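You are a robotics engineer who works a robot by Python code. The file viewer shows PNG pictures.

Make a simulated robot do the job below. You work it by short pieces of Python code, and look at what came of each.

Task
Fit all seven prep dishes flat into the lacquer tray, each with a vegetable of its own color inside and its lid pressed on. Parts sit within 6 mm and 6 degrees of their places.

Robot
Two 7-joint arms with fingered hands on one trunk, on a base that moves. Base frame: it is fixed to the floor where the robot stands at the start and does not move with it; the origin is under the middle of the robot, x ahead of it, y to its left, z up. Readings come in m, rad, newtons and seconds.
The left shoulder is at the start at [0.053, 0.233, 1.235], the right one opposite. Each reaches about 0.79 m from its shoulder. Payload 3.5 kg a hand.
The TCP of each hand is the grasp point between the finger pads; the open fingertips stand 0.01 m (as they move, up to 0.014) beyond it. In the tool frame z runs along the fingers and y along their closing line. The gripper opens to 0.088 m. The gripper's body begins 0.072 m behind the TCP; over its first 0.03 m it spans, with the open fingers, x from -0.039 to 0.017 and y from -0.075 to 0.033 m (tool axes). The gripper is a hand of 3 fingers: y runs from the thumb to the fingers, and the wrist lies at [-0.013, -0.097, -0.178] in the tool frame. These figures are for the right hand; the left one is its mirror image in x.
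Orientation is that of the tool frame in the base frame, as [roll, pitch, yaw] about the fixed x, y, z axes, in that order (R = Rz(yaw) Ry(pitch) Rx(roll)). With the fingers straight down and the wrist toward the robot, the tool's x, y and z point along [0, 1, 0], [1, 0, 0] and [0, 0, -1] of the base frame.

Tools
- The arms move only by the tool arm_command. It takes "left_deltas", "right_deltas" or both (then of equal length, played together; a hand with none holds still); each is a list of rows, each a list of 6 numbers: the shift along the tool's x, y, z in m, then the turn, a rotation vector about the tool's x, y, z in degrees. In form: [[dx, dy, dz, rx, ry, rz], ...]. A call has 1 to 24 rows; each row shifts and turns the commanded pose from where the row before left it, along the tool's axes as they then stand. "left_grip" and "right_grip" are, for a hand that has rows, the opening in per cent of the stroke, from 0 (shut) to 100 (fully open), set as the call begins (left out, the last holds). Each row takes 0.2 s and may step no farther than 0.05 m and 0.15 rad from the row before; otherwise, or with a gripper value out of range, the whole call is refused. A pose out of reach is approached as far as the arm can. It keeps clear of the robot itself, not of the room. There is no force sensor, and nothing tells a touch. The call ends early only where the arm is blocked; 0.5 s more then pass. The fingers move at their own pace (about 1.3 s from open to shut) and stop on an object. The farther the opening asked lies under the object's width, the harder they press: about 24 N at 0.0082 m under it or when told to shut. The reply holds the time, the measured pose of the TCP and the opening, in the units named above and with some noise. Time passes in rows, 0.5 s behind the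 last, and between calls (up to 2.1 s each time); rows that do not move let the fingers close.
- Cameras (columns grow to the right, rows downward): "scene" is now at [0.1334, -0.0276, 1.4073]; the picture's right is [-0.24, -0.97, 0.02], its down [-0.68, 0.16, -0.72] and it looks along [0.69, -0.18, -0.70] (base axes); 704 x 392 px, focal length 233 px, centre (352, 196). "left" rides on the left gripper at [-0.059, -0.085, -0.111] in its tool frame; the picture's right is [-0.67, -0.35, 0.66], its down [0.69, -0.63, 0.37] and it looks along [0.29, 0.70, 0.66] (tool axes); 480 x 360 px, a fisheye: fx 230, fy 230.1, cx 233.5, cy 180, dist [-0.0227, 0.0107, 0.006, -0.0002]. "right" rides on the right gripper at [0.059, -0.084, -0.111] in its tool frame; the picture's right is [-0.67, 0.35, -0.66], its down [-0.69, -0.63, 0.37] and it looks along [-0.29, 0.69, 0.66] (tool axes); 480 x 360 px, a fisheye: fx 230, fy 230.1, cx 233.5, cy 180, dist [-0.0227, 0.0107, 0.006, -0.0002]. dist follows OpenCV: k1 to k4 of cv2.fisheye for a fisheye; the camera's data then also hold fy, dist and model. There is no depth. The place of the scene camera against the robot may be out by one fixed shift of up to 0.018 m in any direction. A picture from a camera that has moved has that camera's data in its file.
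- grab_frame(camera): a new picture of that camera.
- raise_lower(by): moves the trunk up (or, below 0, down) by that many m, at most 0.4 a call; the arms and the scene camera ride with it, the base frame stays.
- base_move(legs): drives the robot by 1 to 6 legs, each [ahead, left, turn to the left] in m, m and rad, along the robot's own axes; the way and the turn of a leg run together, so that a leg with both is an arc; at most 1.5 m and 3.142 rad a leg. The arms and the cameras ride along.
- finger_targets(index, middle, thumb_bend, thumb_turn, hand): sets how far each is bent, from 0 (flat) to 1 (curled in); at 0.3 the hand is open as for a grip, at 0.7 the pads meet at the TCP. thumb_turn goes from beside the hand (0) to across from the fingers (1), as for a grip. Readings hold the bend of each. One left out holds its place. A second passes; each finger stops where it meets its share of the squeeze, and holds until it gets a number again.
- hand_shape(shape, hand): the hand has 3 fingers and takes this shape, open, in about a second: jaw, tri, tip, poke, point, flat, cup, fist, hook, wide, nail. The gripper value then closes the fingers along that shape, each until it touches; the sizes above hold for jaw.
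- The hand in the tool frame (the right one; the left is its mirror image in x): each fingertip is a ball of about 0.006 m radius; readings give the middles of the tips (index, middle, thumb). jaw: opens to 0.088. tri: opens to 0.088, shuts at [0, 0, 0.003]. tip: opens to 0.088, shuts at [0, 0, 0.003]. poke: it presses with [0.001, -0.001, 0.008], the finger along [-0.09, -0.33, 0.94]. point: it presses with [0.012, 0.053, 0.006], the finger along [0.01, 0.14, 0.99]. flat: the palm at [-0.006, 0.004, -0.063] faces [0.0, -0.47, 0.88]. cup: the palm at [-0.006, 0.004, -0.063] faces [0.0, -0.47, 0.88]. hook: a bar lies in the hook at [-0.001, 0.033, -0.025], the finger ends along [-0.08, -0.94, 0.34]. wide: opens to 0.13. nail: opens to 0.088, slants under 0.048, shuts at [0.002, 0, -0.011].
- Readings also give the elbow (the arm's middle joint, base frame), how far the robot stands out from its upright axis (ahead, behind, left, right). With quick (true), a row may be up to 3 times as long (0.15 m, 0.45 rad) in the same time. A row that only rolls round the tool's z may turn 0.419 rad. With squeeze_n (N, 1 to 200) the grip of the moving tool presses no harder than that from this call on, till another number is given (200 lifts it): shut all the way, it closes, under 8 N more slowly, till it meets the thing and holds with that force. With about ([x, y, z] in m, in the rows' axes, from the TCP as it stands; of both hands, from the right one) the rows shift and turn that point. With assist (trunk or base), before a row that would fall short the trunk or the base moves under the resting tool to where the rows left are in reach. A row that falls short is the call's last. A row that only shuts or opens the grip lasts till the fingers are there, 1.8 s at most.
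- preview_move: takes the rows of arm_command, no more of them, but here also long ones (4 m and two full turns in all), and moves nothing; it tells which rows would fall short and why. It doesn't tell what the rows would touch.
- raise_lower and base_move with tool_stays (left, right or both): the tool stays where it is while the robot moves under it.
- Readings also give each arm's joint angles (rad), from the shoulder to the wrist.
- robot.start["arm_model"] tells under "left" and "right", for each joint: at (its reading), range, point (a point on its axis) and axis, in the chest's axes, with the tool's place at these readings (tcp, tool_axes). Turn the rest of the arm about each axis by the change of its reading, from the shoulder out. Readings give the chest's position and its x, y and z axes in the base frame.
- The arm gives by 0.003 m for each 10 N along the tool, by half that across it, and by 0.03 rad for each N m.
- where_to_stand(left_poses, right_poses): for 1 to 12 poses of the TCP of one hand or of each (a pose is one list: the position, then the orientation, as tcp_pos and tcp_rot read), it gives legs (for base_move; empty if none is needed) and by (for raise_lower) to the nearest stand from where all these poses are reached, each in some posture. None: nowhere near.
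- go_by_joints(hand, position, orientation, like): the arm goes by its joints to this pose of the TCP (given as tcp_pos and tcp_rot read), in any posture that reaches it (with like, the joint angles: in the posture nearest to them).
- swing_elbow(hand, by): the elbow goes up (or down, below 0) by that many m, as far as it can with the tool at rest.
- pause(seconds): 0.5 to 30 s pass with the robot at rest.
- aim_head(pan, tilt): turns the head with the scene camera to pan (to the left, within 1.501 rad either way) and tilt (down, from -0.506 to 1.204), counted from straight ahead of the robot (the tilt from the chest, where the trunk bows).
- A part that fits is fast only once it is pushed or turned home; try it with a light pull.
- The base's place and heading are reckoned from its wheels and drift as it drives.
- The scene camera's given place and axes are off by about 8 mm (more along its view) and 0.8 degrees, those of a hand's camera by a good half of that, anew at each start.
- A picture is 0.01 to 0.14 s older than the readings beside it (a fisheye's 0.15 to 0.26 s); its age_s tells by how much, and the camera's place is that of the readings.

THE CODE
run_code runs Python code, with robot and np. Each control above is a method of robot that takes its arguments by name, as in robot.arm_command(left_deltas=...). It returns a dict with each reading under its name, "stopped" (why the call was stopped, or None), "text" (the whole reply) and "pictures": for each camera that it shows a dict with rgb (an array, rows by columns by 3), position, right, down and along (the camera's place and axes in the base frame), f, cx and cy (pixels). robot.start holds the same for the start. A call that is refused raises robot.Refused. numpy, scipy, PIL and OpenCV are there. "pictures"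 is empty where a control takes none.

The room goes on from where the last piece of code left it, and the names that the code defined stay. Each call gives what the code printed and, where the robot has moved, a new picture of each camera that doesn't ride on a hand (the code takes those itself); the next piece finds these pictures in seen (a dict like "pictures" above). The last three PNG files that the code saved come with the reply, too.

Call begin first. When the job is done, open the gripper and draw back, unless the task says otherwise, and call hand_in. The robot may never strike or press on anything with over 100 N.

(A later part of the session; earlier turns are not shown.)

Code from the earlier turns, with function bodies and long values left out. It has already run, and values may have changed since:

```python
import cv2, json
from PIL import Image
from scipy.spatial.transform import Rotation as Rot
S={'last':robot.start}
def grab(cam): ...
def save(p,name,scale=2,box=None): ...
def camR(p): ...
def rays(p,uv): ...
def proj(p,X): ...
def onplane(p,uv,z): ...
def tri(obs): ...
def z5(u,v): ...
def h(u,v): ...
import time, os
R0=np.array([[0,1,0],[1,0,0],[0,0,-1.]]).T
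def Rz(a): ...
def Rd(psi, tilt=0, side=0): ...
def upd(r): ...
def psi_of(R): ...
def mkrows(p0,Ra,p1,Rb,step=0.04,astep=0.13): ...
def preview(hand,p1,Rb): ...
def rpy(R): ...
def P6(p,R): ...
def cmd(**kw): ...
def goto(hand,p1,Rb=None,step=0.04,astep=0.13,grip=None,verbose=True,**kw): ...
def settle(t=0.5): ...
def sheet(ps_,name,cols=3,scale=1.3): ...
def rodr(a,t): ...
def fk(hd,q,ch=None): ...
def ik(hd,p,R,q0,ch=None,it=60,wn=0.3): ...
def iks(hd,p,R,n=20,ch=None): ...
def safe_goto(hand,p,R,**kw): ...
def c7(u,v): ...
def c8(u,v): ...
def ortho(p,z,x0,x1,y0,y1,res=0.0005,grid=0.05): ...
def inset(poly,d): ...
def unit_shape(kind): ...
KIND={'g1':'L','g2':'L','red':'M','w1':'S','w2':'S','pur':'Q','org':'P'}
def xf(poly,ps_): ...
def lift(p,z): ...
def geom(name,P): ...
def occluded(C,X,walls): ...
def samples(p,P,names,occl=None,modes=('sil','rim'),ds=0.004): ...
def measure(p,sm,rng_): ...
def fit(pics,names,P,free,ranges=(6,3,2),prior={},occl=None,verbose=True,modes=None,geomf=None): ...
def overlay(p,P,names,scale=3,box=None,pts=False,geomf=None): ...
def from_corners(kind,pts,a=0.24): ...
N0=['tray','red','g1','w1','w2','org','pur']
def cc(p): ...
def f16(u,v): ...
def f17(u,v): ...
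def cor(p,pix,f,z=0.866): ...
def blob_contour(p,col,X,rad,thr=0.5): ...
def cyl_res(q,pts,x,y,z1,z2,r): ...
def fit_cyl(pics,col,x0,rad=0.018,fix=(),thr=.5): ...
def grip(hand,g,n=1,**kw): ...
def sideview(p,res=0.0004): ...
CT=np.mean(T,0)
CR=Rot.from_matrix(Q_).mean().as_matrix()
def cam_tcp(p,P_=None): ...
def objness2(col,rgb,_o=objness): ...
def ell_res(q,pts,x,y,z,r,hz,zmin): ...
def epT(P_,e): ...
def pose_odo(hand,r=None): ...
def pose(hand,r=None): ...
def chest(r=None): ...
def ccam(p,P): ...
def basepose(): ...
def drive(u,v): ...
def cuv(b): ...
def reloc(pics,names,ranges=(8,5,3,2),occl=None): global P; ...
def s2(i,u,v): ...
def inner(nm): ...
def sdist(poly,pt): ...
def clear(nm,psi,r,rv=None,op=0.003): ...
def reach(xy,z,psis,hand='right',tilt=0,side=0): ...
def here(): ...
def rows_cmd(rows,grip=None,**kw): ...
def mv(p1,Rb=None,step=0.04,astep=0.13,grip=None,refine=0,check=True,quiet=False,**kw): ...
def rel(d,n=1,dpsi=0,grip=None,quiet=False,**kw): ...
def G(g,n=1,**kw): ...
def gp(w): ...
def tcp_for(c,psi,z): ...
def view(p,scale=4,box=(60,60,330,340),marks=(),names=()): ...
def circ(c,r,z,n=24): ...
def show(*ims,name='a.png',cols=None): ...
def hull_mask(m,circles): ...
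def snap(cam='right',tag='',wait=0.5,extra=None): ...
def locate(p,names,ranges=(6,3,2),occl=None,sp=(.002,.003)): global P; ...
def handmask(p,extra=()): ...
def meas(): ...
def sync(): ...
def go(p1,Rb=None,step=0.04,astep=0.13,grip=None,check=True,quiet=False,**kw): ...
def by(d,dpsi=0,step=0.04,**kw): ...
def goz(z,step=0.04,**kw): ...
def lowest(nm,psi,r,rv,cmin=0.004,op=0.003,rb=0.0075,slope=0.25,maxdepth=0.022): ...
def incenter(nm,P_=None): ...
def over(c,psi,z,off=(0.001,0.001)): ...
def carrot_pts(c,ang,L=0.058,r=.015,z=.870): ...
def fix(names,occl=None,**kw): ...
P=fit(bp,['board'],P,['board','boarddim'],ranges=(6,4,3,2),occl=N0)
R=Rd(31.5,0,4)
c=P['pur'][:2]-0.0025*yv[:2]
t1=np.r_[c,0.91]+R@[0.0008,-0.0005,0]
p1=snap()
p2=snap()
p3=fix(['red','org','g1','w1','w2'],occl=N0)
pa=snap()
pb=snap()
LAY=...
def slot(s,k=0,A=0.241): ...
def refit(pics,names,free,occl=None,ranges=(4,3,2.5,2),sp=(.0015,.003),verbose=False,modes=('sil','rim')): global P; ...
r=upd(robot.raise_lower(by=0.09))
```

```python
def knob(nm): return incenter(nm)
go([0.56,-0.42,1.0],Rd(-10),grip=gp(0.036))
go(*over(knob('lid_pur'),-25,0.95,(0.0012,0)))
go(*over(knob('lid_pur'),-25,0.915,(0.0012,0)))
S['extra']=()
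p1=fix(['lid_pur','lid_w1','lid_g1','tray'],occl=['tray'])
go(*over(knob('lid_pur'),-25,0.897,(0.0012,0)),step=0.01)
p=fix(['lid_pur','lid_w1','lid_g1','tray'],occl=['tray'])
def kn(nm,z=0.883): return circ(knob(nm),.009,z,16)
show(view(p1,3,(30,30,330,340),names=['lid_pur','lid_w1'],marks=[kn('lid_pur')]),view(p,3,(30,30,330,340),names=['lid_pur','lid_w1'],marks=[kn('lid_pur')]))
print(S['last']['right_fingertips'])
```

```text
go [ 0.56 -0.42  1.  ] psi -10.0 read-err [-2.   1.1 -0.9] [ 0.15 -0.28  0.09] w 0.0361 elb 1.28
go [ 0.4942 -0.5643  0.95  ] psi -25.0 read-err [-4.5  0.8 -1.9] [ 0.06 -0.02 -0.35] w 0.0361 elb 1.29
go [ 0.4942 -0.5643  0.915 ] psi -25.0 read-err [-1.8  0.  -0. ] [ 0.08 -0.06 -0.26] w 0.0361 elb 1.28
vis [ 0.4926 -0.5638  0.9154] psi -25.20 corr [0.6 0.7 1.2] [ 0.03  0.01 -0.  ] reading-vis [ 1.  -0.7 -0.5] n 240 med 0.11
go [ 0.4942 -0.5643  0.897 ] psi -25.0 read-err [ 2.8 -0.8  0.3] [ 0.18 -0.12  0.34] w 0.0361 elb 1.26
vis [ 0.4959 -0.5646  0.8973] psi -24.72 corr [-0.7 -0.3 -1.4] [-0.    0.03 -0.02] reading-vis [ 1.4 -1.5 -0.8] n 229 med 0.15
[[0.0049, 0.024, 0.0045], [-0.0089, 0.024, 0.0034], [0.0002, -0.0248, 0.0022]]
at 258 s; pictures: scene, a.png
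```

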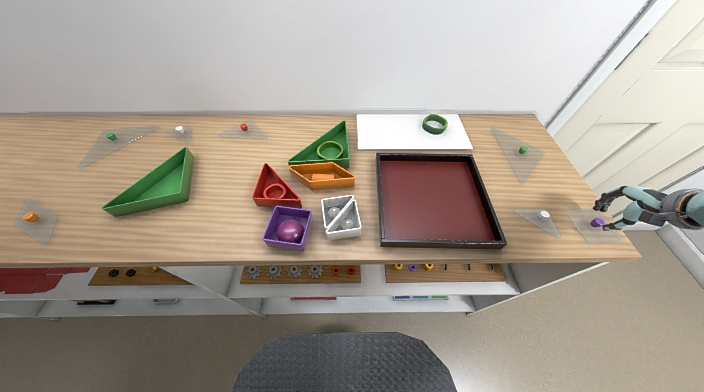

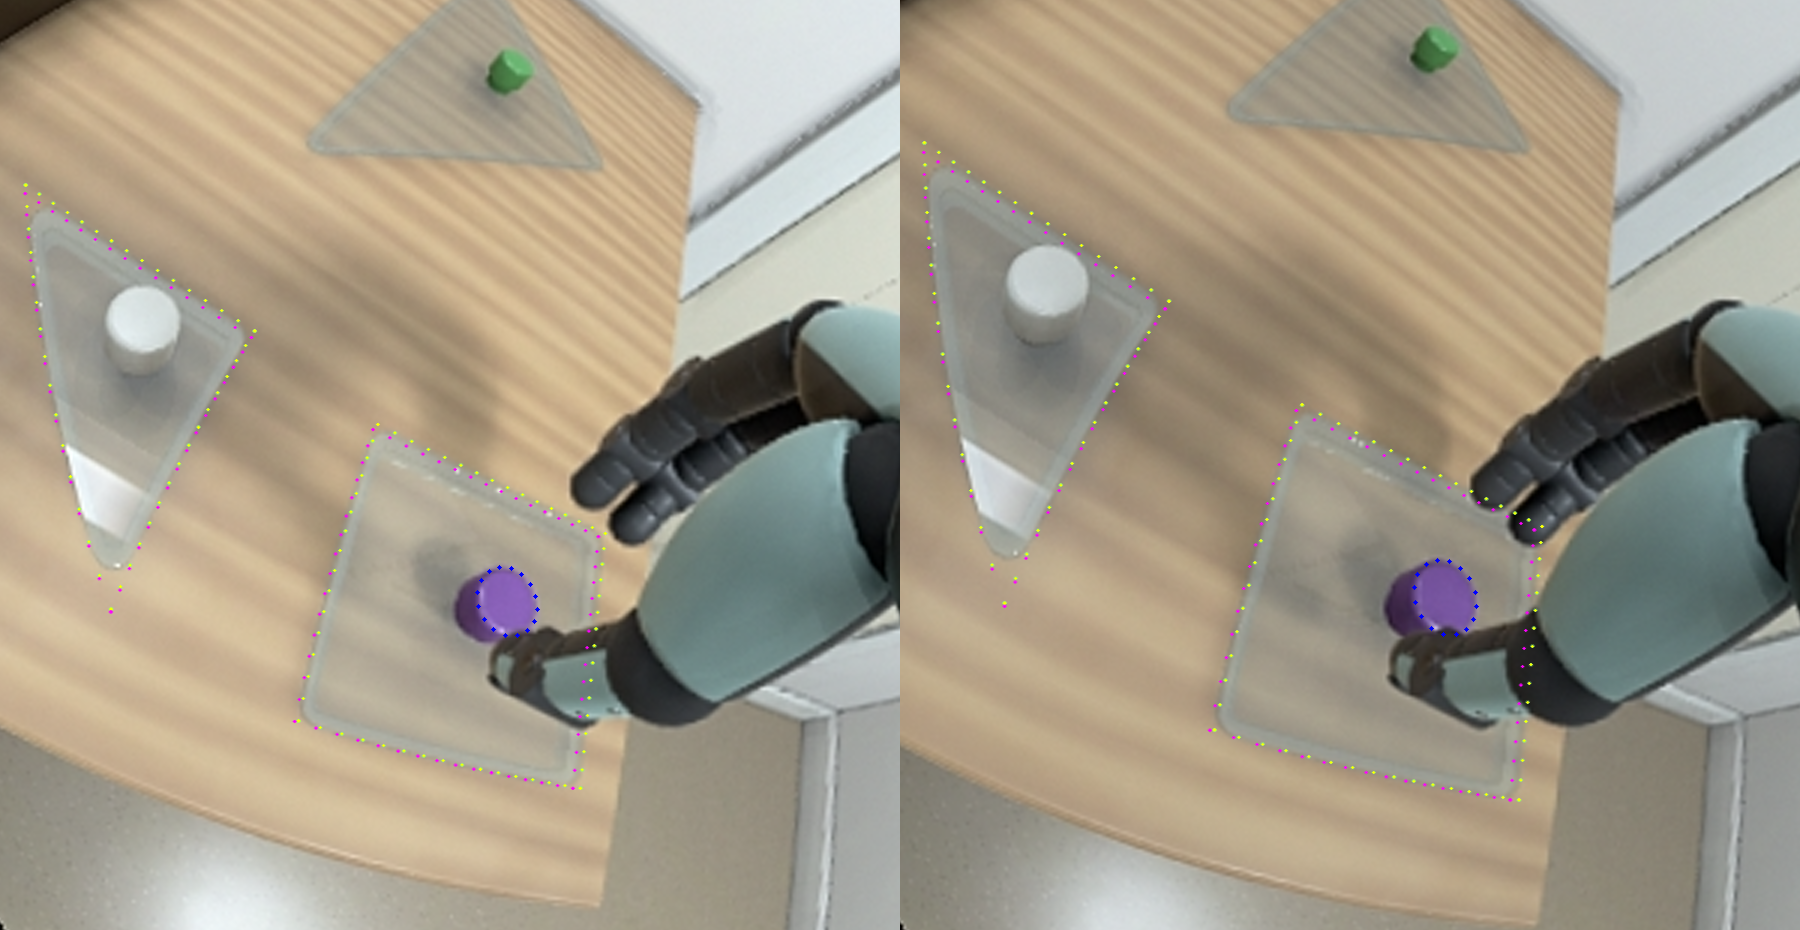

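```python
LV=['lid_pur','lid_w1','lid_g1','tray']
settle(2); fix(LV,occl=['tray'])
for i in range(3):
    go(*over(knob('lid_pur'),-25,0.897,(0.0012,0)),quiet=True); fix(LV,occl=['tray'])
print(over(knob('lid_pur'),-25,0.897,(0.0012,0))[0])
for d in([0.002,0,0],[0.002,0,0],[-0.002,0,0],[-0.002,0,0],[0,0,0.01],[0,0,0.01],[0,0,-0.01],[0,0,-0.01]):
    a=S['est'][0].copy(); by(d,quiet=True); fix(LV,occl=['tray']); print('    cmd',d,'got',((S['est'][0]-a)*1000).round(1))
```

```text
vis [ 0.4959 -0.5647  0.8973] psi -24.72 corr [-0.6 -0.4 -1.4] [-0.01  0.04 -0.02] reading-vis [ 1.2 -1.2 -0.7] n 229 med 0.14
vis [ 0.4938 -0.5647  0.8967] psi -24.71 corr [ 1.1  0.8 -0.7] [ 0.04  0.07 -0.06] reading-vis [ 0.8 -1.   0. ] n 229 med 0.12
vis [ 0.494  -0.5639  0.8962] psi -25.22 corr [ 1.1 -0.1  1.1] [-0.   -0.05  0.03] reading-vis [ 1.2 -0.5  0.3] n 228 med 0.13
vis [ 0.495  -0.5642  0.8979] psi -25.24 corr [-0.2  0.6  0.3] [-0.01  0.01  0.04] reading-vis [ 0.8 -0.1 -1. ] n 230 med 0.15
[ 0.4942 -0.5643  0.897 ]
vis [ 0.4971 -0.5635  0.8973] psi -25.21 corr [ 1.1  0.8 -0.3] [ 0.06  0.05 -0.  ] reading-vis [ 0.1 -0.6 -0.3] n 230 med 0.13
    cmd [0.002, 0, 0] got [ 2.1  0.7 -0.6]
vis [ 0.4991 -0.5632  0.8974] psi -25.21 corr [ 0.4  0.5 -0.7] [0.03 0.02 0.01] reading-vis [ 0.2 -0.9 -0.2] n 232 med 0.13
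    cmd [0.002, 0, 0] got [2.  0.3 0.1]
vis [ 0.4969 -0.5642  0.8978] psi -25.22 corr [-0.9 -0.1 -0. ] [0.02 0.06 0.04] reading-vis [ 0.1 -0.9  1.3] n 230 med 0.13
    cmd [-0.002, 0, 0] got [-2.2 -1.   0.3]
vis [ 0.4959 -0.5642  0.8963] psi -25.23 corr [-0.4  0.   0.7] [0.02 0.03 0.03] reading-vis [-0.   0.   0.2] n 230 med 0.12
    cmd [-0.002, 0, 0] got [-1.   0.1 -1.5]
vis [ 0.4955 -0.5639  0.9067] psi -25.20 corr [0.1 0.3 0.4] [ 0.02 -0.03  0.02] reading-vis [ 1.6 -0.8  0.5] n 236 med 0.14
    cmd [0, 0, 0.01] got [-0.4  0.3 10.4]
vis [ 0.4955 -0.5635  0.9164] psi -25.19 corr [ 0.8 -0.9  0.4] [-0.09 -0.03 -0.01] reading-vis [ 0.6 -0.1  0.9] n 245 med 0.11
    cmd [0, 0, 0.01] got [0.  0.4 9.7]
vis [ 0.496  -0.5635  0.907 ] psi -25.22 corr [-0.1  0.5  0.4] [ 0.02 -0.03  0.02] reading-vis [ 0.7 -1.6 -0.5] n 236 med 0.12
    cmd [0, 0, -0.01] got [ 0.5  0.  -9.4]
vis [ 0.4948 -0.5638  0.8965] psi -25.23 corr [-0.2  0.2  0.7] [ 0.01 -0.05 -0.03] reading-vis [ 0.8 -0.7  0.9] n 229 med 0.13
    cmd [0, 0, -0.01] got [ -1.2  -0.3 -10.5]
at 272 s; pictures: scene
```

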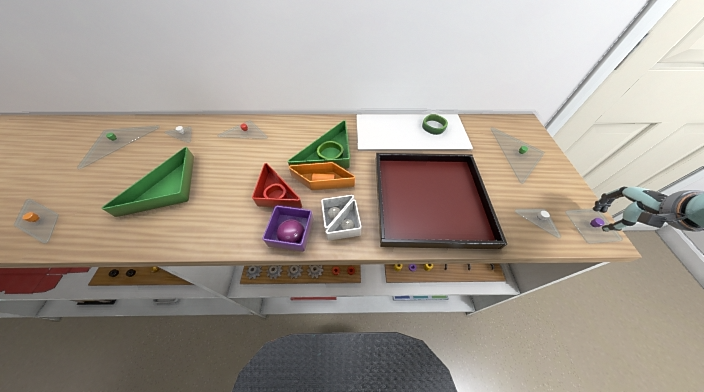

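```python
def blend(new,g):
    p0,R0_=S['est']; S['est']=(p0+g*(new[0]-p0),Rot.from_rotvec(g*Rot.from_matrix(new[1]@R0_.T).as_rotvec()).as_matrix()@R0_)
def fix(names,occl=None,g=0.7,**kw):
    p=snap()
    try:
        r=locate(p,names,occl=occl,**kw)
        if len(S['rr'][0])>=40: blend(r,g); p['vis']=r
        else: P.pop('im%d'%p['id'],None); print('too few edges')
    except ValueError: print('no edges in view')
    return p
# hand-world frame H: tool frame turned so that z is up (X=tool y, Y=tool x), origin at the TCP
def handpic(p):
    q=dict(p); Rc=R0@CR; q.update(position=R0@CT,right=Rc[:,0],down=Rc[:,1],along=Rc[:,2],cam='H',epoch=-1,id=100000+p['id']); return q
P['he_H']=np.zeros(6)
def held_geom(nm,Q):
    """Q['held']=[knob x,y, lid-top z, rx, ry, theta] in H"""
    hx=Q['held']; base=nm.replace('lid_',''); Z=dict(Q); Z['z0']=np.array([0.]); Z[nm]=np.zeros(3)
    Z[nm+'_z']=np.array([-Q['lidt'][0]]) if nm.startswith('lid_') else np.array([-Q['lidup'][0]-Q['h'][0]])
    V=_geom(nm,Z); V[:,:2]-=incenter(nm,Z)
    return V@(Rot.from_rotvec([hx[3],hx[4],0])*Rot.from_rotvec([0,0,hx[5]])).as_matrix().T+hx[:3]
_geom=geom
def geom(nm,Q):
    return held_geom(nm,Q) if Q.get('isH') is not None else _geom(nm,Q)
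P['lidup']=np.array([0.0025])
def held_fit(pics,names,h0,sig=(.003,.003,.001,.02,.02,.1),ranges=(6,4,3,2),modes=None,occl=()):
    Q=dict(P); Q['isH']=np.array([1.]); Q['held']=np.array(h0,float); hp=[handpic(p) for p in pics]
    Q=fit(hp,names,Q,['held'],ranges=ranges,occl=list(occl),verbose=False,prior={'held':(np.array(h0,float),np.array(sig))},modes=modes)
    hx=Q['held']; print('held xyz',(hx[:3]*1000).round(1),'tilt',np.degrees(hx[3:5]).round(2),'theta %.2f'%np.degrees(hx[5]),'sd',(S['sd']['held'][:3]*1000).round(2),np.degrees(S['sd']['held'][3:]).round(2),'n',[len(r) for r in S['rr']],'med',[round(float(np.median(abs(r))),2) for r in S['rr']])
    S['hp']=hp; S['HQ']=Q; return hx
def held_view(i,names,scale=4,box=(60,80,330,350)): return overlay(S['hp'][i],S['HQ'],names,scale,box,pts=True)
ZG=0.8775; LIDTOP=0.8665
go(*over(knob('lid_pur'),-25,ZG,(0.0012,0)),step=0.006)
p0=fix(LV,occl=['tray'],g=0.4)
G(0,1,squeeze_n=20); G(0,2)
S['extra']=[([-.001,0,.002],.013)]
p1=snap(); by([0,0,0.012],step=0.004); p2=snap()
h0=[0,-.001,LIDTOP-ZG,0,0,P['lid_pur'][2]-np.radians(-25)]
h1=held_fit([p1],['lid_pur'],h0); a=held_view(0,['lid_pur']); h2=held_fit([p2],['lid_pur'],h0); print(np.degrees(h0[5]))
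show(a,held_view(0,['lid_pur']))
```

```text
go [ 0.4942 -0.5643  0.8775] psi -25.0 read-err [ 1. -2.  0.] [-0.18  0.05  0.2 ] w 0.0361 elb 1.25
vis [ 0.4944 -0.5653  0.8776] psi -24.85 corr [-0.4  0.2 -0.6] [ 0.08  0.09 -0.06] reading-vis [ 0.7 -1.7 -0.2] n 217 med 0.13
grip 0 w 0.0086 [0.66, 0.66, 0.64, 1.0] [[0.0052, 0.0089, 0.0035], [-0.0095, 0.0108, 0.0023], [0.0002, -0.0148, 0.0033]]
grip 0 w 0.0074 [0.71, 0.65, 0.64, 1.0] [[0.0102, 0.0019, 0.0022], [-0.0083, 0.0112, 0.0033], [-0.0005, -0.0117, 0.0017]]
go [ 0.4943 -0.5647  0.8896] psi -24.9 read-err [ 1.5 -0.9  1. ] [-0.11  0.07  0.07] w 0.0049 elb 1.26
held xyz [  1.6  -4.6 -10.7] tilt [0.62 0.16] theta 204.36 sd [0.3  0.34 0.71] [0.97 0.89 0.5 ] n [42] med [0.11]
held xyz [ -2.7  -5.9 -11.1] tilt [-0.51  0.27] theta 210.63 sd [0.7  0.86 0.83] [1.07 1.07 2.04] n [24] med [0.99]
200.8601513088137
at 278 s; pictures: scene
```

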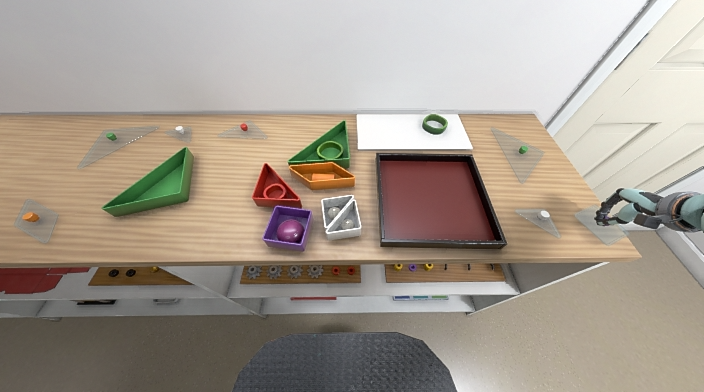

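```python
p3=snap(); print(S['last']['right_gripper_width'],S['last']['right_bend'],S['last']['right_fingertips'])
sheet([cv2.resize(q['rgb'][130:330,120:320],None,fx=4,fy=4,interpolation=cv2.INTER_CUBIC) for q in(p0,p1,p2,p3)],'c.png',2,1)
```

```text
0.0013 [0.71, 0.71, 0.68, 1.0] [[0.0041, 0.0018, 0.0036], [-0.0089, 0.0031, 0.0012], [0.0011, -0.0051, 0.0008]]
at 278 s; pictures: scene, c.png
```

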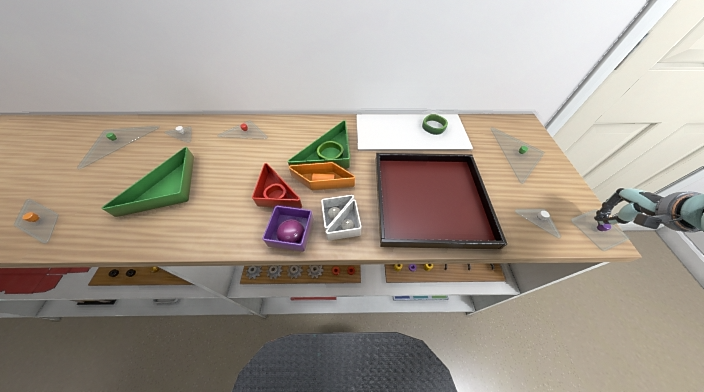

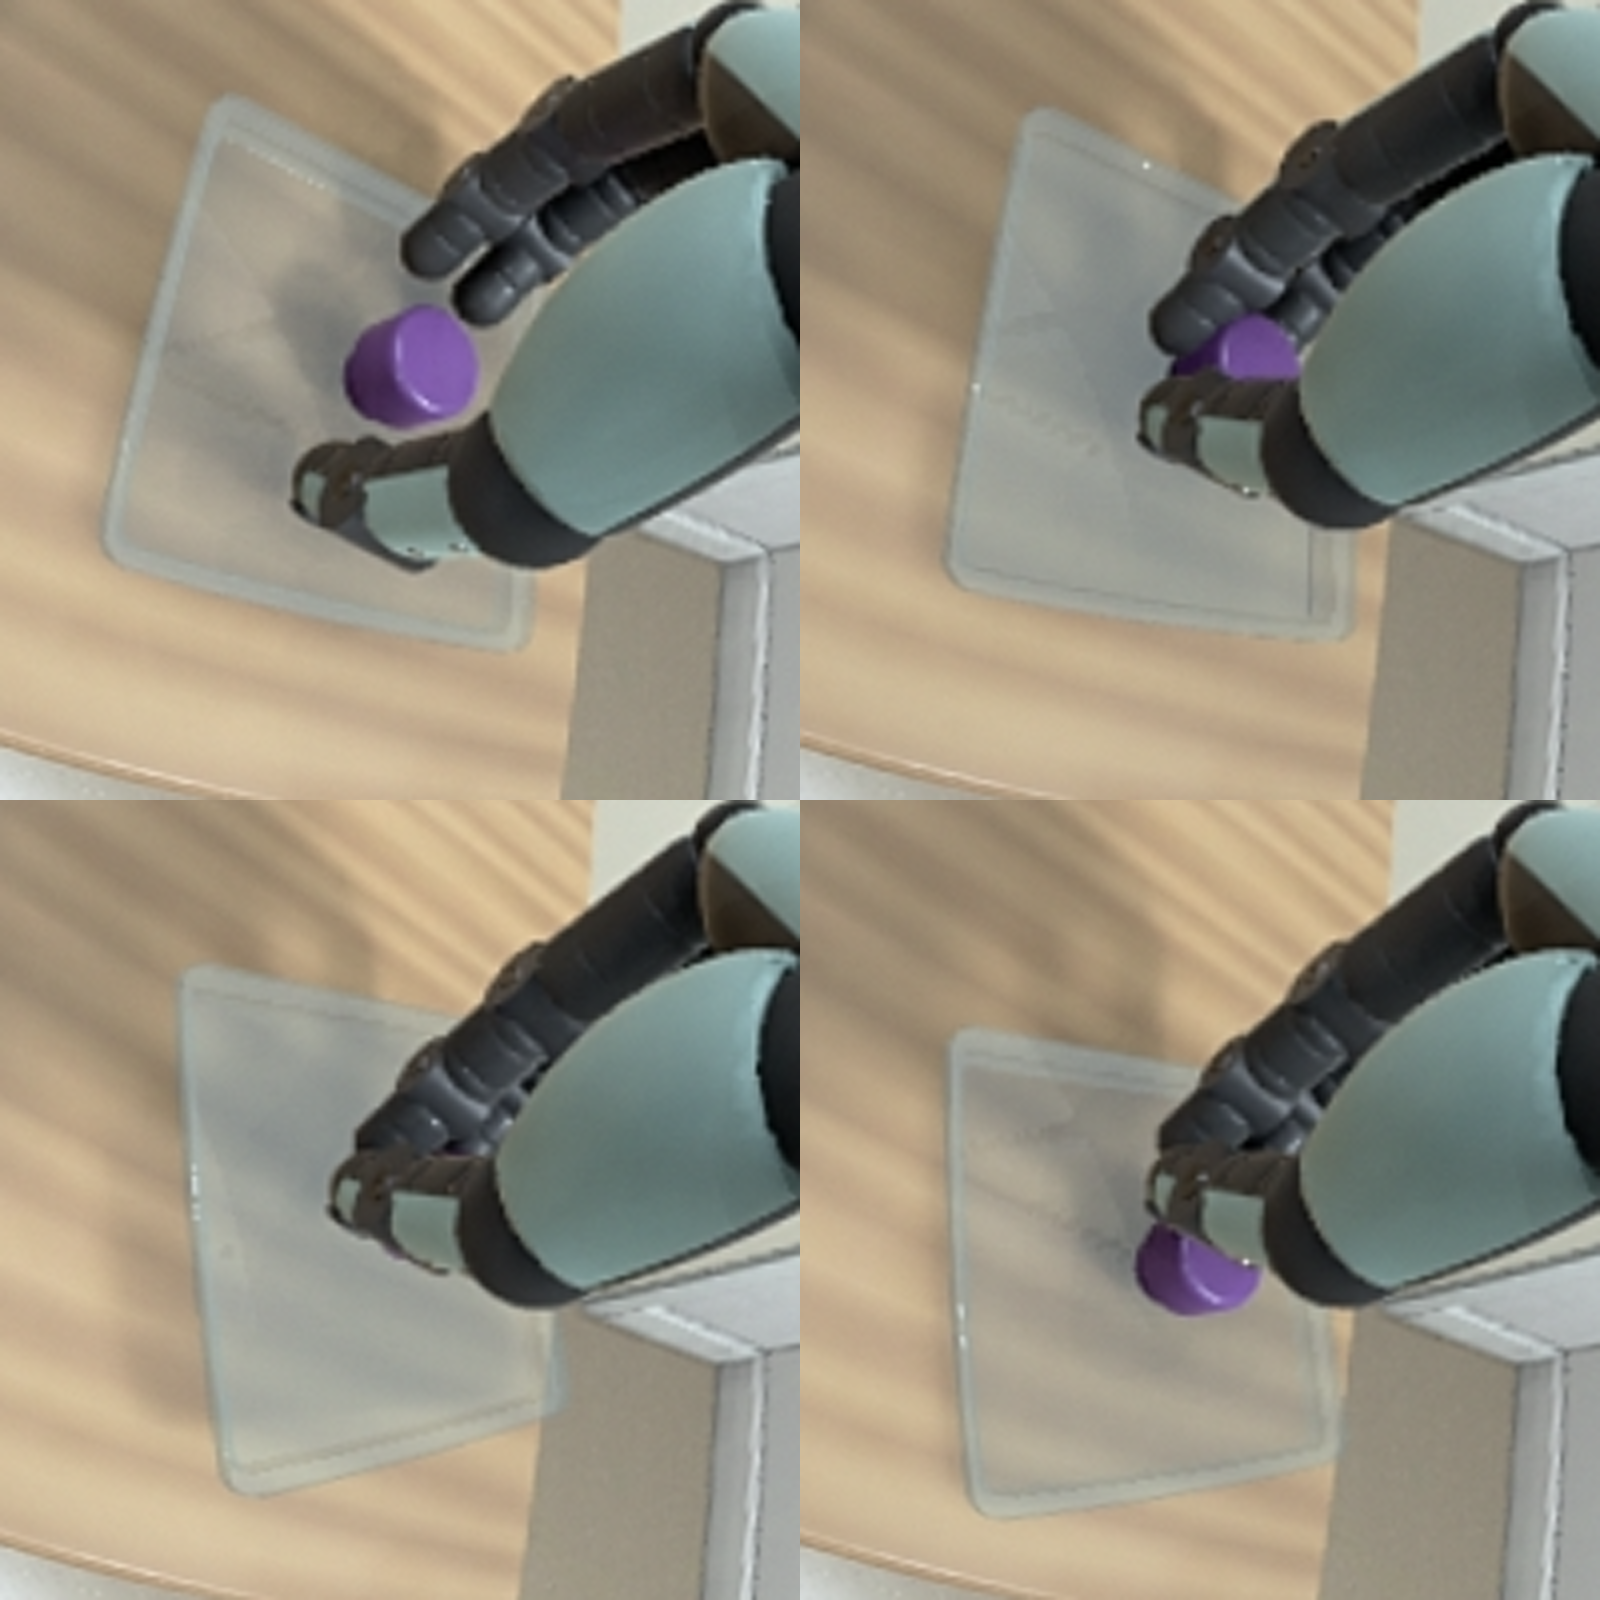

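```python
goz(0.93,step=0.015); S['extra']=()
G(gp(0.036),2)
by([0,-0.03,0.0]); pa=fix(['lid_w1','lid_g1','tray'],occl=['tray'])
outs=[]
for sh in('tri','tip','nail','jaw'):
    r=upd(robot.hand_shape(shape=sh,hand='right')); print(sh,r['right_bend'],r['right_fingertips'])
    G(gp(0.036),2); G(gp(0.016),2); outs.append(snap())
sheet([cv2.resize(q['rgb'][130:330,120:320],None,fx=3,fy=3,interpolation=cv2.INTER_CUBIC) for q in outs],'a.png',2,1)
Image.fromarray(ortho(cc(pa),0.865,0.40,0.58,-0.66,-0.48,0.0002,0.02)).save('b.png')
```

```text
go [ 0.4943 -0.5647  0.93  ] psi -24.9 read-err [ 1.5 -0.6  0.4] [-0.18  0.05  0.04] w 0.0 elb 1.28
grip 40.90909090909091 w 0.0357 [0.54, 0.53, 0.54, 1.0] [[0.005, 0.0242, 0.003], [-0.0101, 0.024, 0.0035], [-0.0006, -0.023, 0.0023]]
go [ 0.4943 -0.5947  0.93  ] psi -24.9 read-err [ 0.4 -1.6  1.8] [-0.11  0.02  0.08] w 0.0357 elb 1.28
vis [ 0.494  -0.5954  0.9314] psi -24.85 corr [-0.2  0.9 -0.5] [0.05 0.01 0.02] reading-vis [ 1.  -1.2  0. ] n 188 med 0.12
tri [0.31, 0.3, 0.33, 0.97] [[0.0068, 0.0476, 0.0027], [-0.0072, 0.0499, 0.004], [0.0, -0.0501, 0.0011]]
grip 40.90909090909091 w 0.0357 [0.54, 0.54, 0.54, 1.0] [[0.0073, 0.0236, 0.0027], [-0.0086, 0.024, 0.0027], [-0.0004, -0.0239, 0.0015]]
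grip 18.181818181818183 w 0.0152 [0.64, 0.63, 0.64, 1.0] [[0.0069, 0.0126, 0.0029], [-0.0086, 0.0145, 0.0031], [0.0003, -0.0134, 0.0032]]
tip [0.3, 0.91, 0.33, 0.98] [[0.0011, 0.049, 0.0023], [-0.0079, -0.0031, -0.0368], [-0.0005, -0.0501, 0.0009]]
grip 40.90909090909091 w 0.0369 [0.53, 0.93, 0.54, 1.0] [[-0.0003, 0.0242, 0.0028], [-0.0073, -0.003, -0.0397], [0.0, -0.025, 0.002]]
grip 18.181818181818183 w 0.0145 [0.62, 0.93, 0.63, 1.0] [[0.0008, 0.0136, 0.0038], [-0.0076, -0.0032, -0.038], [-0.0006, -0.0159, 0.0027]]
nail [0.31, 0.93, 0.35, 0.98] [[-0.0002, 0.049, 0.0022], [-0.0076, -0.0032, -0.038], [-0.0001, -0.049, 0.0009]]
grip 40.90909090909091 w 0.0365 [0.63, 0.93, 0.41, 1.0] [[0.001, 0.0227, -0.0111], [-0.0068, -0.0036, -0.0405], [0.0004, -0.0251, -0.0122]]
grip 18.181818181818183 w 0.0157 [0.72, 0.93, 0.5, 1.0] [[0.0019, 0.0132, -0.0111], [-0.0068, -0.0036, -0.0405], [0.002, -0.0142, -0.0125]]
jaw [0.33, 0.34, 0.36, 0.97] [[0.0037, 0.0474, 0.0031], [-0.0082, 0.045, 0.0041], [0.0009, -0.048, 0.0016]]
grip 40.90909090909091 w 0.037 [0.54, 0.54, 0.53, 1.0] [[0.0052, 0.0239, 0.0033], [-0.0092, 0.0246, 0.0032], [-0.0003, -0.0252, 0.0027]]
grip 18.181818181818183 w 0.016 [0.65, 0.63, 0.63, 1.0] [[0.0056, 0.0122, 0.0034], [-0.009, 0.0141, 0.0031], [0.0001, -0.0121, 0.0019]]
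at 301 s; pictures: scene, a.png, b.png
```

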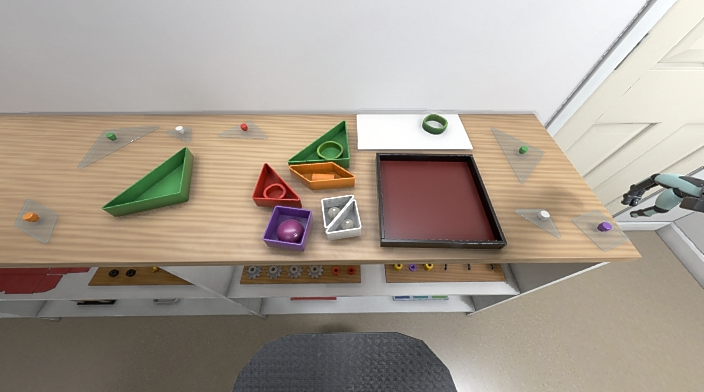

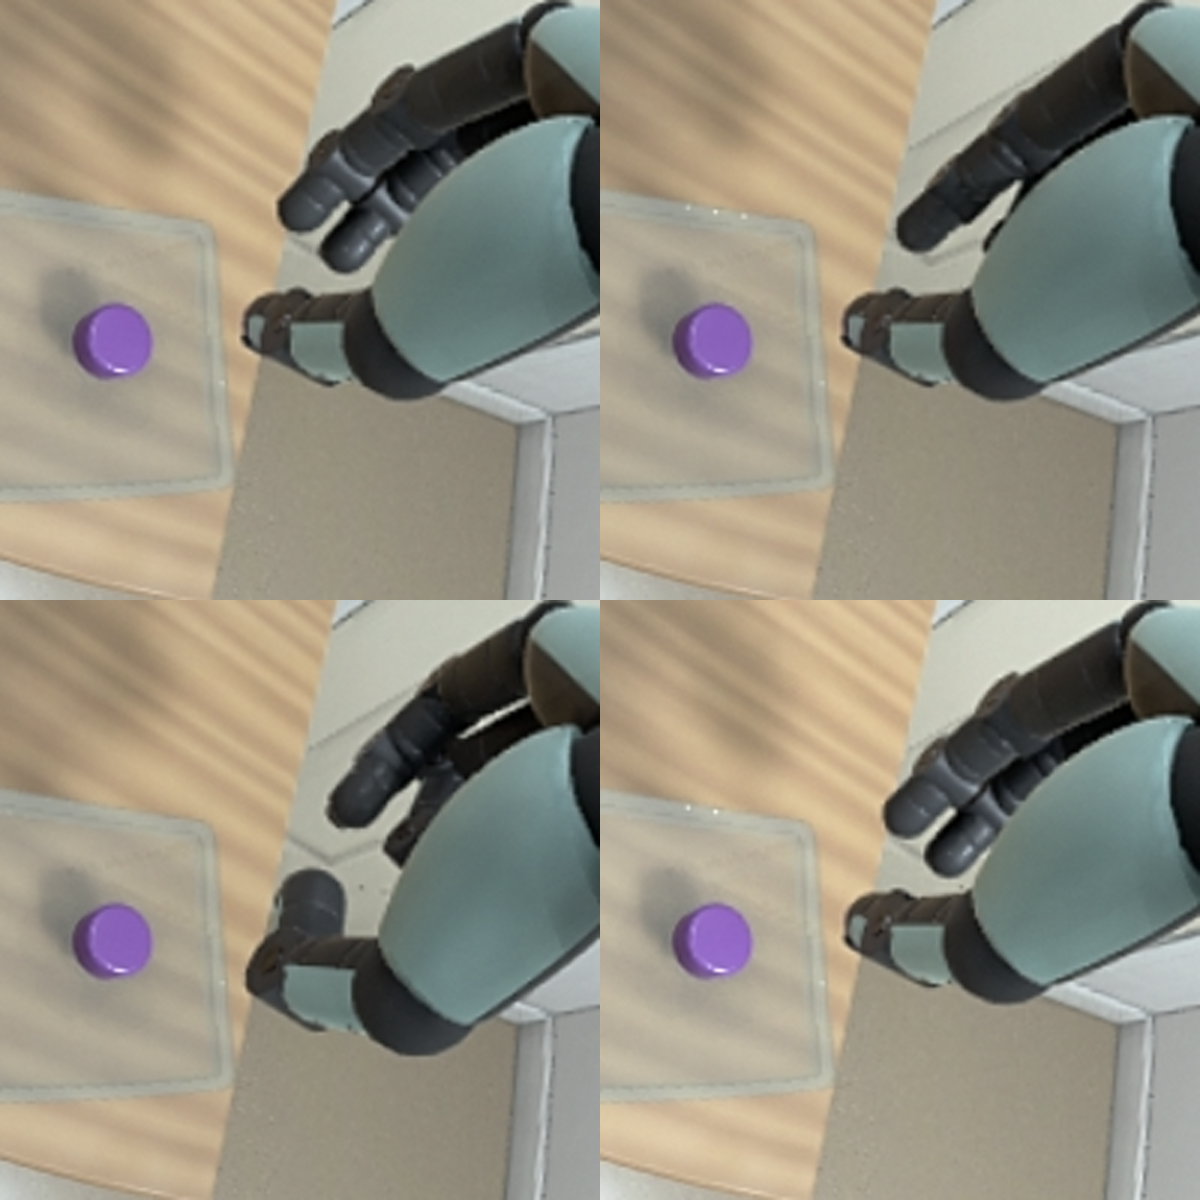

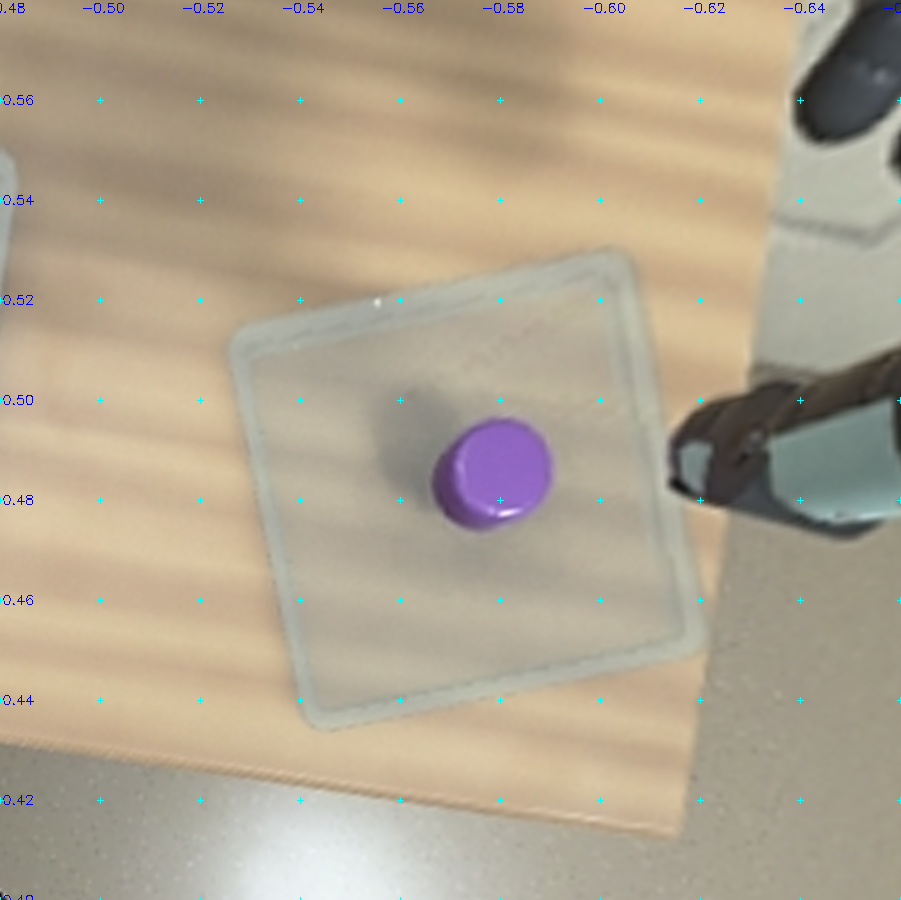

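```python
P['lid_pur']=from_corners('Q',[(0.514,-0.525),(0.433,-0.542),(0.450,-0.623),(0.532,-0.606)])
refit([pa],['lid_pur','lid_w1','lid_g1','tray'],['lid_pur'],occl=['tray'])
upd(robot.hand_shape(shape='tri',hand='right'))
go(*over(knob('lid_w1'),-25,0.93,(0.0005,0)),grip=gp(0.036))
go(*over(knob('lid_w1'),-25,0.905,(0.0005,0)))
fix(LV,occl=['tray'],g=0.9)
go(*over(knob('lid_w1'),-25,0.893,(0.0005,0)),step=0.008); fix(LV,occl=['tray'],g=0.5)
go(*over(knob('lid_w1'),-25,ZG,(0.0005,0)),step=0.006); p0=fix(LV,occl=['tray'],g=0.4)
def st():
    r=S['last']; print('t %.1f'%r['time_s'],'w',r['right_gripper_width'],r['right_bend'],(np.array(r['right_fingertips'])*1000).round(1).tolist())
G(gp(0.022),1,squeeze_n=5)
G(0,1,squeeze_n=5); p1=snap(); st()
for i in range(4): settle(2); st()
p2=snap()
sheet([cv2.resize(q['rgb'][130:330,120:320],None,fx=3,fy=3,interpolation=cv2.INTER_CUBIC) for q in(p0,p1,p2)],'a.png',3,1)
```

```text
lid_pur [ 0.4818 -0.5734 -2.9402] moved [-0.4  0.6] -0.4 deg sd [0.3 0.4 8.2]
n [242] med [0.12]
go [ 0.5295 -0.4568  0.93  ] psi -25.0 read-err [ 0.7  0.2 -1.1] [-0.24  0.03  0.13] w 0.0357 elb 1.26
go [ 0.5295 -0.4568  0.905 ] psi -25.0 read-err [1.3 1.1 0.4] [-0.05  0.16  0.07] w 0.0357 elb 1.25
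vis [ 0.529  -0.4554  0.9055] psi -24.90 corr [-1.2 -0.2 -0.5] [ 0.    0.02 -0.04] reading-vis [ 1.1 -0.4  0.9] n 259 med 0.13
go [ 0.5295 -0.4568  0.893 ] psi -25.0 read-err [0.6 0.1 0.1] [ 0.26  0.1  -0.38] w 0.0357 elb 1.24
vis [ 0.5291 -0.456   0.8931] psi -25.37 corr [-0.1  0.8 -0.3] [-0.01 -0.03  0.02] reading-vis [ 1.8 -0.7 -0.3] n 248 med 0.12
go [ 0.5295 -0.4568  0.8775] psi -25.0 read-err [ 0.9 -1.3 -0.3] [ 0.34 -0.31  0.13] w 0.0357 elb 1.23
vis [ 0.5302 -0.4573  0.8768] psi -24.82 corr [-0.6  0.4  1.1] [-0.08  0.01  0.07] reading-vis [ 0.  -1.1  1.1] n 237 med 0.15
grip 25.0 w 0.0194 [0.61, 0.61, 0.61, 1.0] [[0.0072, 0.0163, 0.004], [-0.0087, 0.0169, 0.003], [0.0004, -0.0158, 0.002]]
grip 0 w 0.0101 [0.64, 0.63, 0.65, 1.0] [[0.0074, 0.0111, 0.004], [-0.0083, 0.0139, 0.0035], [0.0001, -0.0142, 0.0029]]
t 309.2 w 0.0089 [0.64, 0.63, 0.66, 1.0] [[7.4, 11.1, 4.0], [-6.6, 12.9, 3.3], [-0.2, -13.7, 2.9]]
t 311.2 w 0.0088 [0.64, 0.63, 0.66, 1.0] [[7.4, 11.1, 4.0], [-6.6, 12.9, 3.3], [-0.2, -13.7, 2.9]]
t 313.2 w 0.0088 [0.64, 0.63, 0.66, 1.0] [[7.4, 11.1, 4.0], [-6.6, 12.9, 3.3], [-0.2, -13.7, 2.9]]
t 315.2 w 0.0088 [0.64, 0.63, 0.66, 1.0] [[7.4, 11.1, 4.0], [-6.6, 12.9, 3.3], [-0.2, -13.7, 2.9]]
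t 317.2 w 0.0088 [0.64, 0.63, 0.66, 1.0] [[7.4, 11.1, 4.0], [-6.6, 12.9, 3.3], [-0.2, -13.7, 2.9]]
at 318 s; pictures: scene, a.png
```

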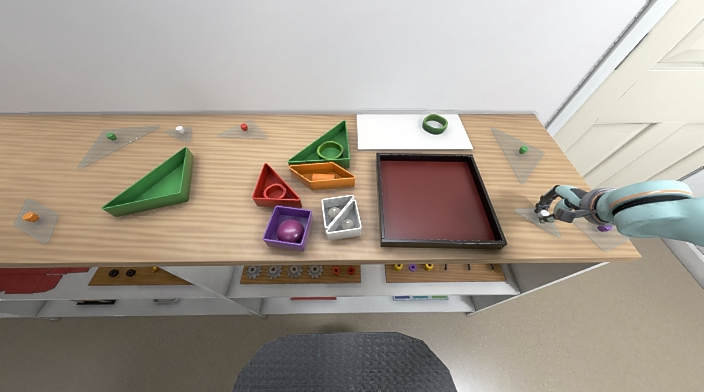

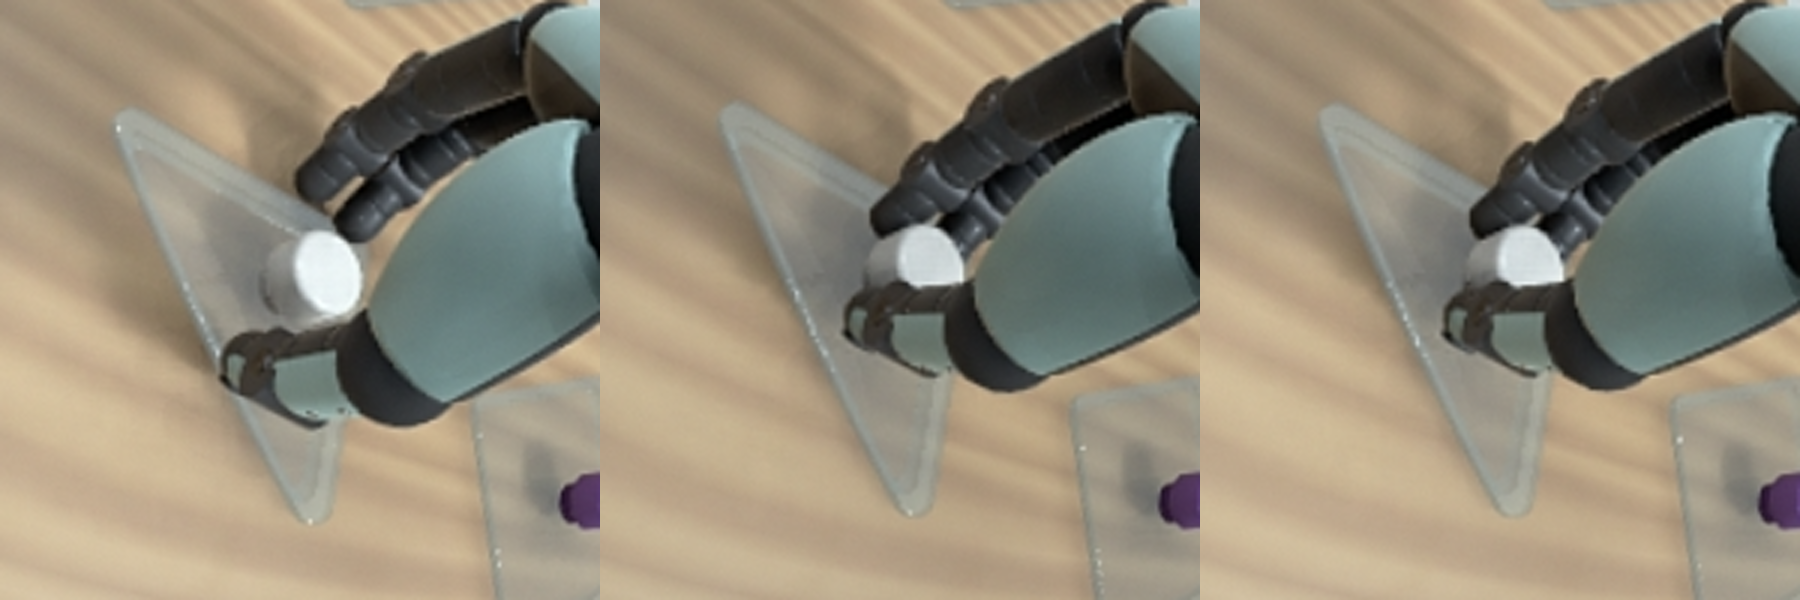

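```python
S['extra']=[([0,0,.002],.013)]
h0=[0,0,LIDTOP-ZG,0,0,P['lid_w1'][2]-np.radians(-25)]; print(np.degrees(h0[5]))
p2['mask']=handmask(p2,S['extra']); held_fit([p2],['lid_w1'],h0)
by([0,0,0.004],step=0.004); p3=snap(); st(); held_fit([p3],['lid_w1'],h0); a=held_view(0,['lid_w1'])
G(0,1,squeeze_n=8); 
for i in range(3): settle(2); st()
p4=snap(); held_fit([p4],['lid_w1'],h0)
show(a,held_view(0,['lid_w1']),name='c.png')
```

```text
106.65524870137028
held xyz [  1.2  -1.5 -11.3] tilt [0.08 0.05] theta 106.45 sd [0.76 0.65 0.94] [1.13 1.09 0.79] n [40] med [0.1]
go [ 0.5298 -0.457   0.8812] psi -24.9 read-err [ 0.6 -1.1 -0.4] [ 0.3  -0.19  0.04] w 0.0087 elb 1.23
t 318.7 w 0.0087 [0.64, 0.63, 0.66, 1.0] [[7.4, 11.1, 4.0], [-6.6, 12.9, 3.3], [-0.2, -13.7, 2.9]]
held xyz [  0.9  -1.7 -11.3] tilt [0.07 0.08] theta 106.43 sd [0.76 0.63 0.95] [1.13 1.08 0.8 ] n [40] med [0.09]
grip 0 w 0.0088 [0.64, 0.64, 0.66, 1.0] [[0.0074, 0.0111, 0.004], [-0.0066, 0.0116, 0.0036], [-0.0002, -0.0137, 0.0029]]
t 321.1 w 0.0097 [0.64, 0.64, 0.65, 1.0] [[7.4, 11.1, 4.0], [-7.0, 12.0, 3.3], [0.7, -13.1, 2.5]]
t 323.1 w 0.0096 [0.65, 0.64, 0.65, 1.0] [[7.4, 11.1, 4.0], [-7.0, 12.0, 3.3], [0.7, -13.1, 2.5]]
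t 325.1 w 0.0096 [0.65, 0.64, 0.65, 1.0] [[7.4, 11.1, 4.0], [-7.0, 12.0, 3.3], [0.7, -13.1, 2.5]]
held xyz [  1.3  -1.8 -11.4] tilt [0.12 0.11] theta 106.12 sd [0.75 0.64 0.91] [1.13 1.09 0.8 ] n [40] med [0.08]
at 326 s; pictures: scene
```

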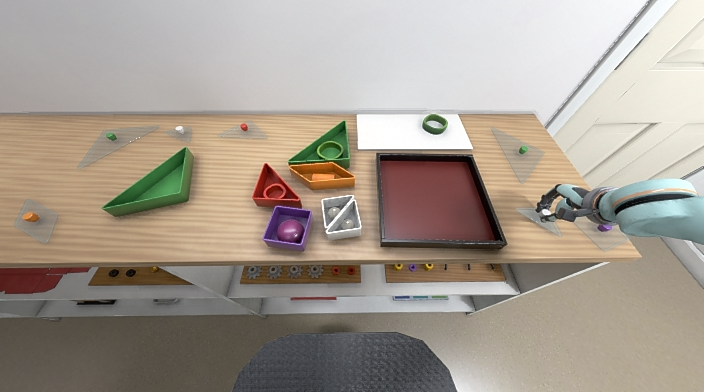

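```python
print(a.shape,os.getcwd(),[(f,os.path.getsize(f),round(time.time()-os.path.getmtime(f))) for f in os.listdir('.') if f.endswith('png')])
Image.fromarray(held_view(0,['lid_w1'],4,(100,130,300,330))).save('d.png')
```

```text
(1080, 1080, 3) /workdir/runs/start0 [('a.png', 816225, 44), ('c.png', 1558198, 14), ('b.png', 492816, 98)]
at 326 s; pictures: d.png
```

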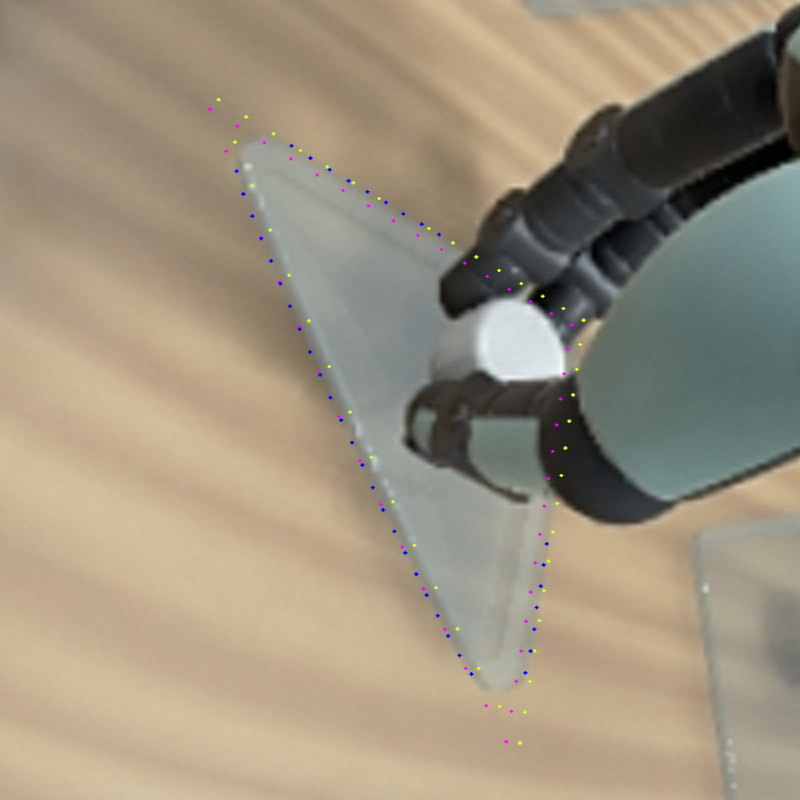

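```python
def wrap(a,m=360): return (a+m/2)%m-m/2
SYM={'L':360,'M':360,'S':360,'Q':90,'P':180}
def place_pose(nm,hx,tp,ztop,psi_near,lev=True):
    """TCP pose that puts the held part's knob over pose tp (centroid x,y,theta) with its lid top at ztop"""
    Z=dict(P); Z[nm]=np.array(tp); kx=incenter(nm,Z)
    psi=np.degrees(tp[2]-hx[5]); psi=psi_near+wrap(psi-psi_near,SYM[KIND[nm.replace('lid_','')]])
    RH=Rz(psi)@(Rot.from_rotvec([hx[3],hx[4],0]).as_matrix().T if lev else np.eye(3))
    return np.r_[kx,ztop]-RH@hx[:3],RH@R0
ZSEAT=0.8995
by([0,0,0.03],step=0.015); p5=snap()
hx=held_fit([p4,p5],['lid_w1'],h0)
goz(0.96)
go([0.58,-0.2,0.96],Rd(30))
go(*place_pose('lid_w1',hx,P['w1'],ZSEAT+0.045,74)); st()
pa=snap(); 
go(*place_pose('lid_w1',hx,P['w1'],ZSEAT+0.014,74),step=0.015)
p=fix(['w2','pur','org','red','g1','tray'],occl=N0,g=0.9)
def both(p,nm,hx,names,scale=5,box=(110,120,330,340)):
    q=dict(p); im=overlay(p,P,names,scale); Q=dict(P); Q['isH']=np.array([1.]); Q['held']=hx; V=geom(nm,Q); n=len(V)//5; c=ccam(handpic(p),Q)
    for i in range(n):
        for u in (proj(c,V[i]+np.linspace(0,1,24)[:,None]*(V[(i+1)%n]-V[i]))+.5)*scale-.5: cv2.circle(im,(int(u[0]*16),int(u[1]*16)),20,(255,0,0),-1,cv2.LINE_AA,4)
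    return im[box[1]*scale:box[3]*scale,box[0]*scale:box[2]*scale]
show(both(p,'lid_w1',hx,['w1','w2']))
```

```text
go [ 0.5298 -0.457   0.9112] psi -24.9 read-err [ 1.1 -1.2 -1. ] [ 0.17 -0.2   0.14] w 0.0096 elb 1.25
held xyz [  2.   -1.8 -12.4] tilt [0.38 0.31] theta 106.16 sd [0.54 0.54 0.64] [1.11 1.05 0.78] n [40, 40] med [0.11, 0.37]
go [ 0.5298 -0.457   0.96  ] psi -24.9 read-err [ 0.8 -0.4 -0.8] [ 0.2  -0.16  0.04] w 0.0096 elb 1.27
go [ 0.58 -0.2   0.96] psi 30.0 read-err [ 1.  -0.6  0. ] [ 0.01 -0.28 -0.18] w 0.0097 elb 1.20
go [0.6127 0.0114 0.9569] psi 74.8 read-err [ 0.4 -1.  -0.8] [ 0.   -0.09  0.03] w 0.0104 elb 1.15
t 332.7 w 0.0104 [0.65, 0.64, 0.65, 1.0] [[7.7, 10.3, 4.1], [-7.6, 13.0, 2.6], [0.3, -11.9, 2.4]]
go [0.6127 0.0114 0.9259] psi 74.8 read-err [ 1.  -0.5 -0.1] [-0.05  0.03  0.01] w 0.0103 elb 1.13
vis [0.6134 0.0115 0.925 ] psi 74.73 corr [-0.1  0.7 -1.1] [-0.05  0.04 -0.03] reading-vis [ 0.4 -0.7  0.9] n 439 med 0.30
at 335 s; pictures: scene, a.png
```

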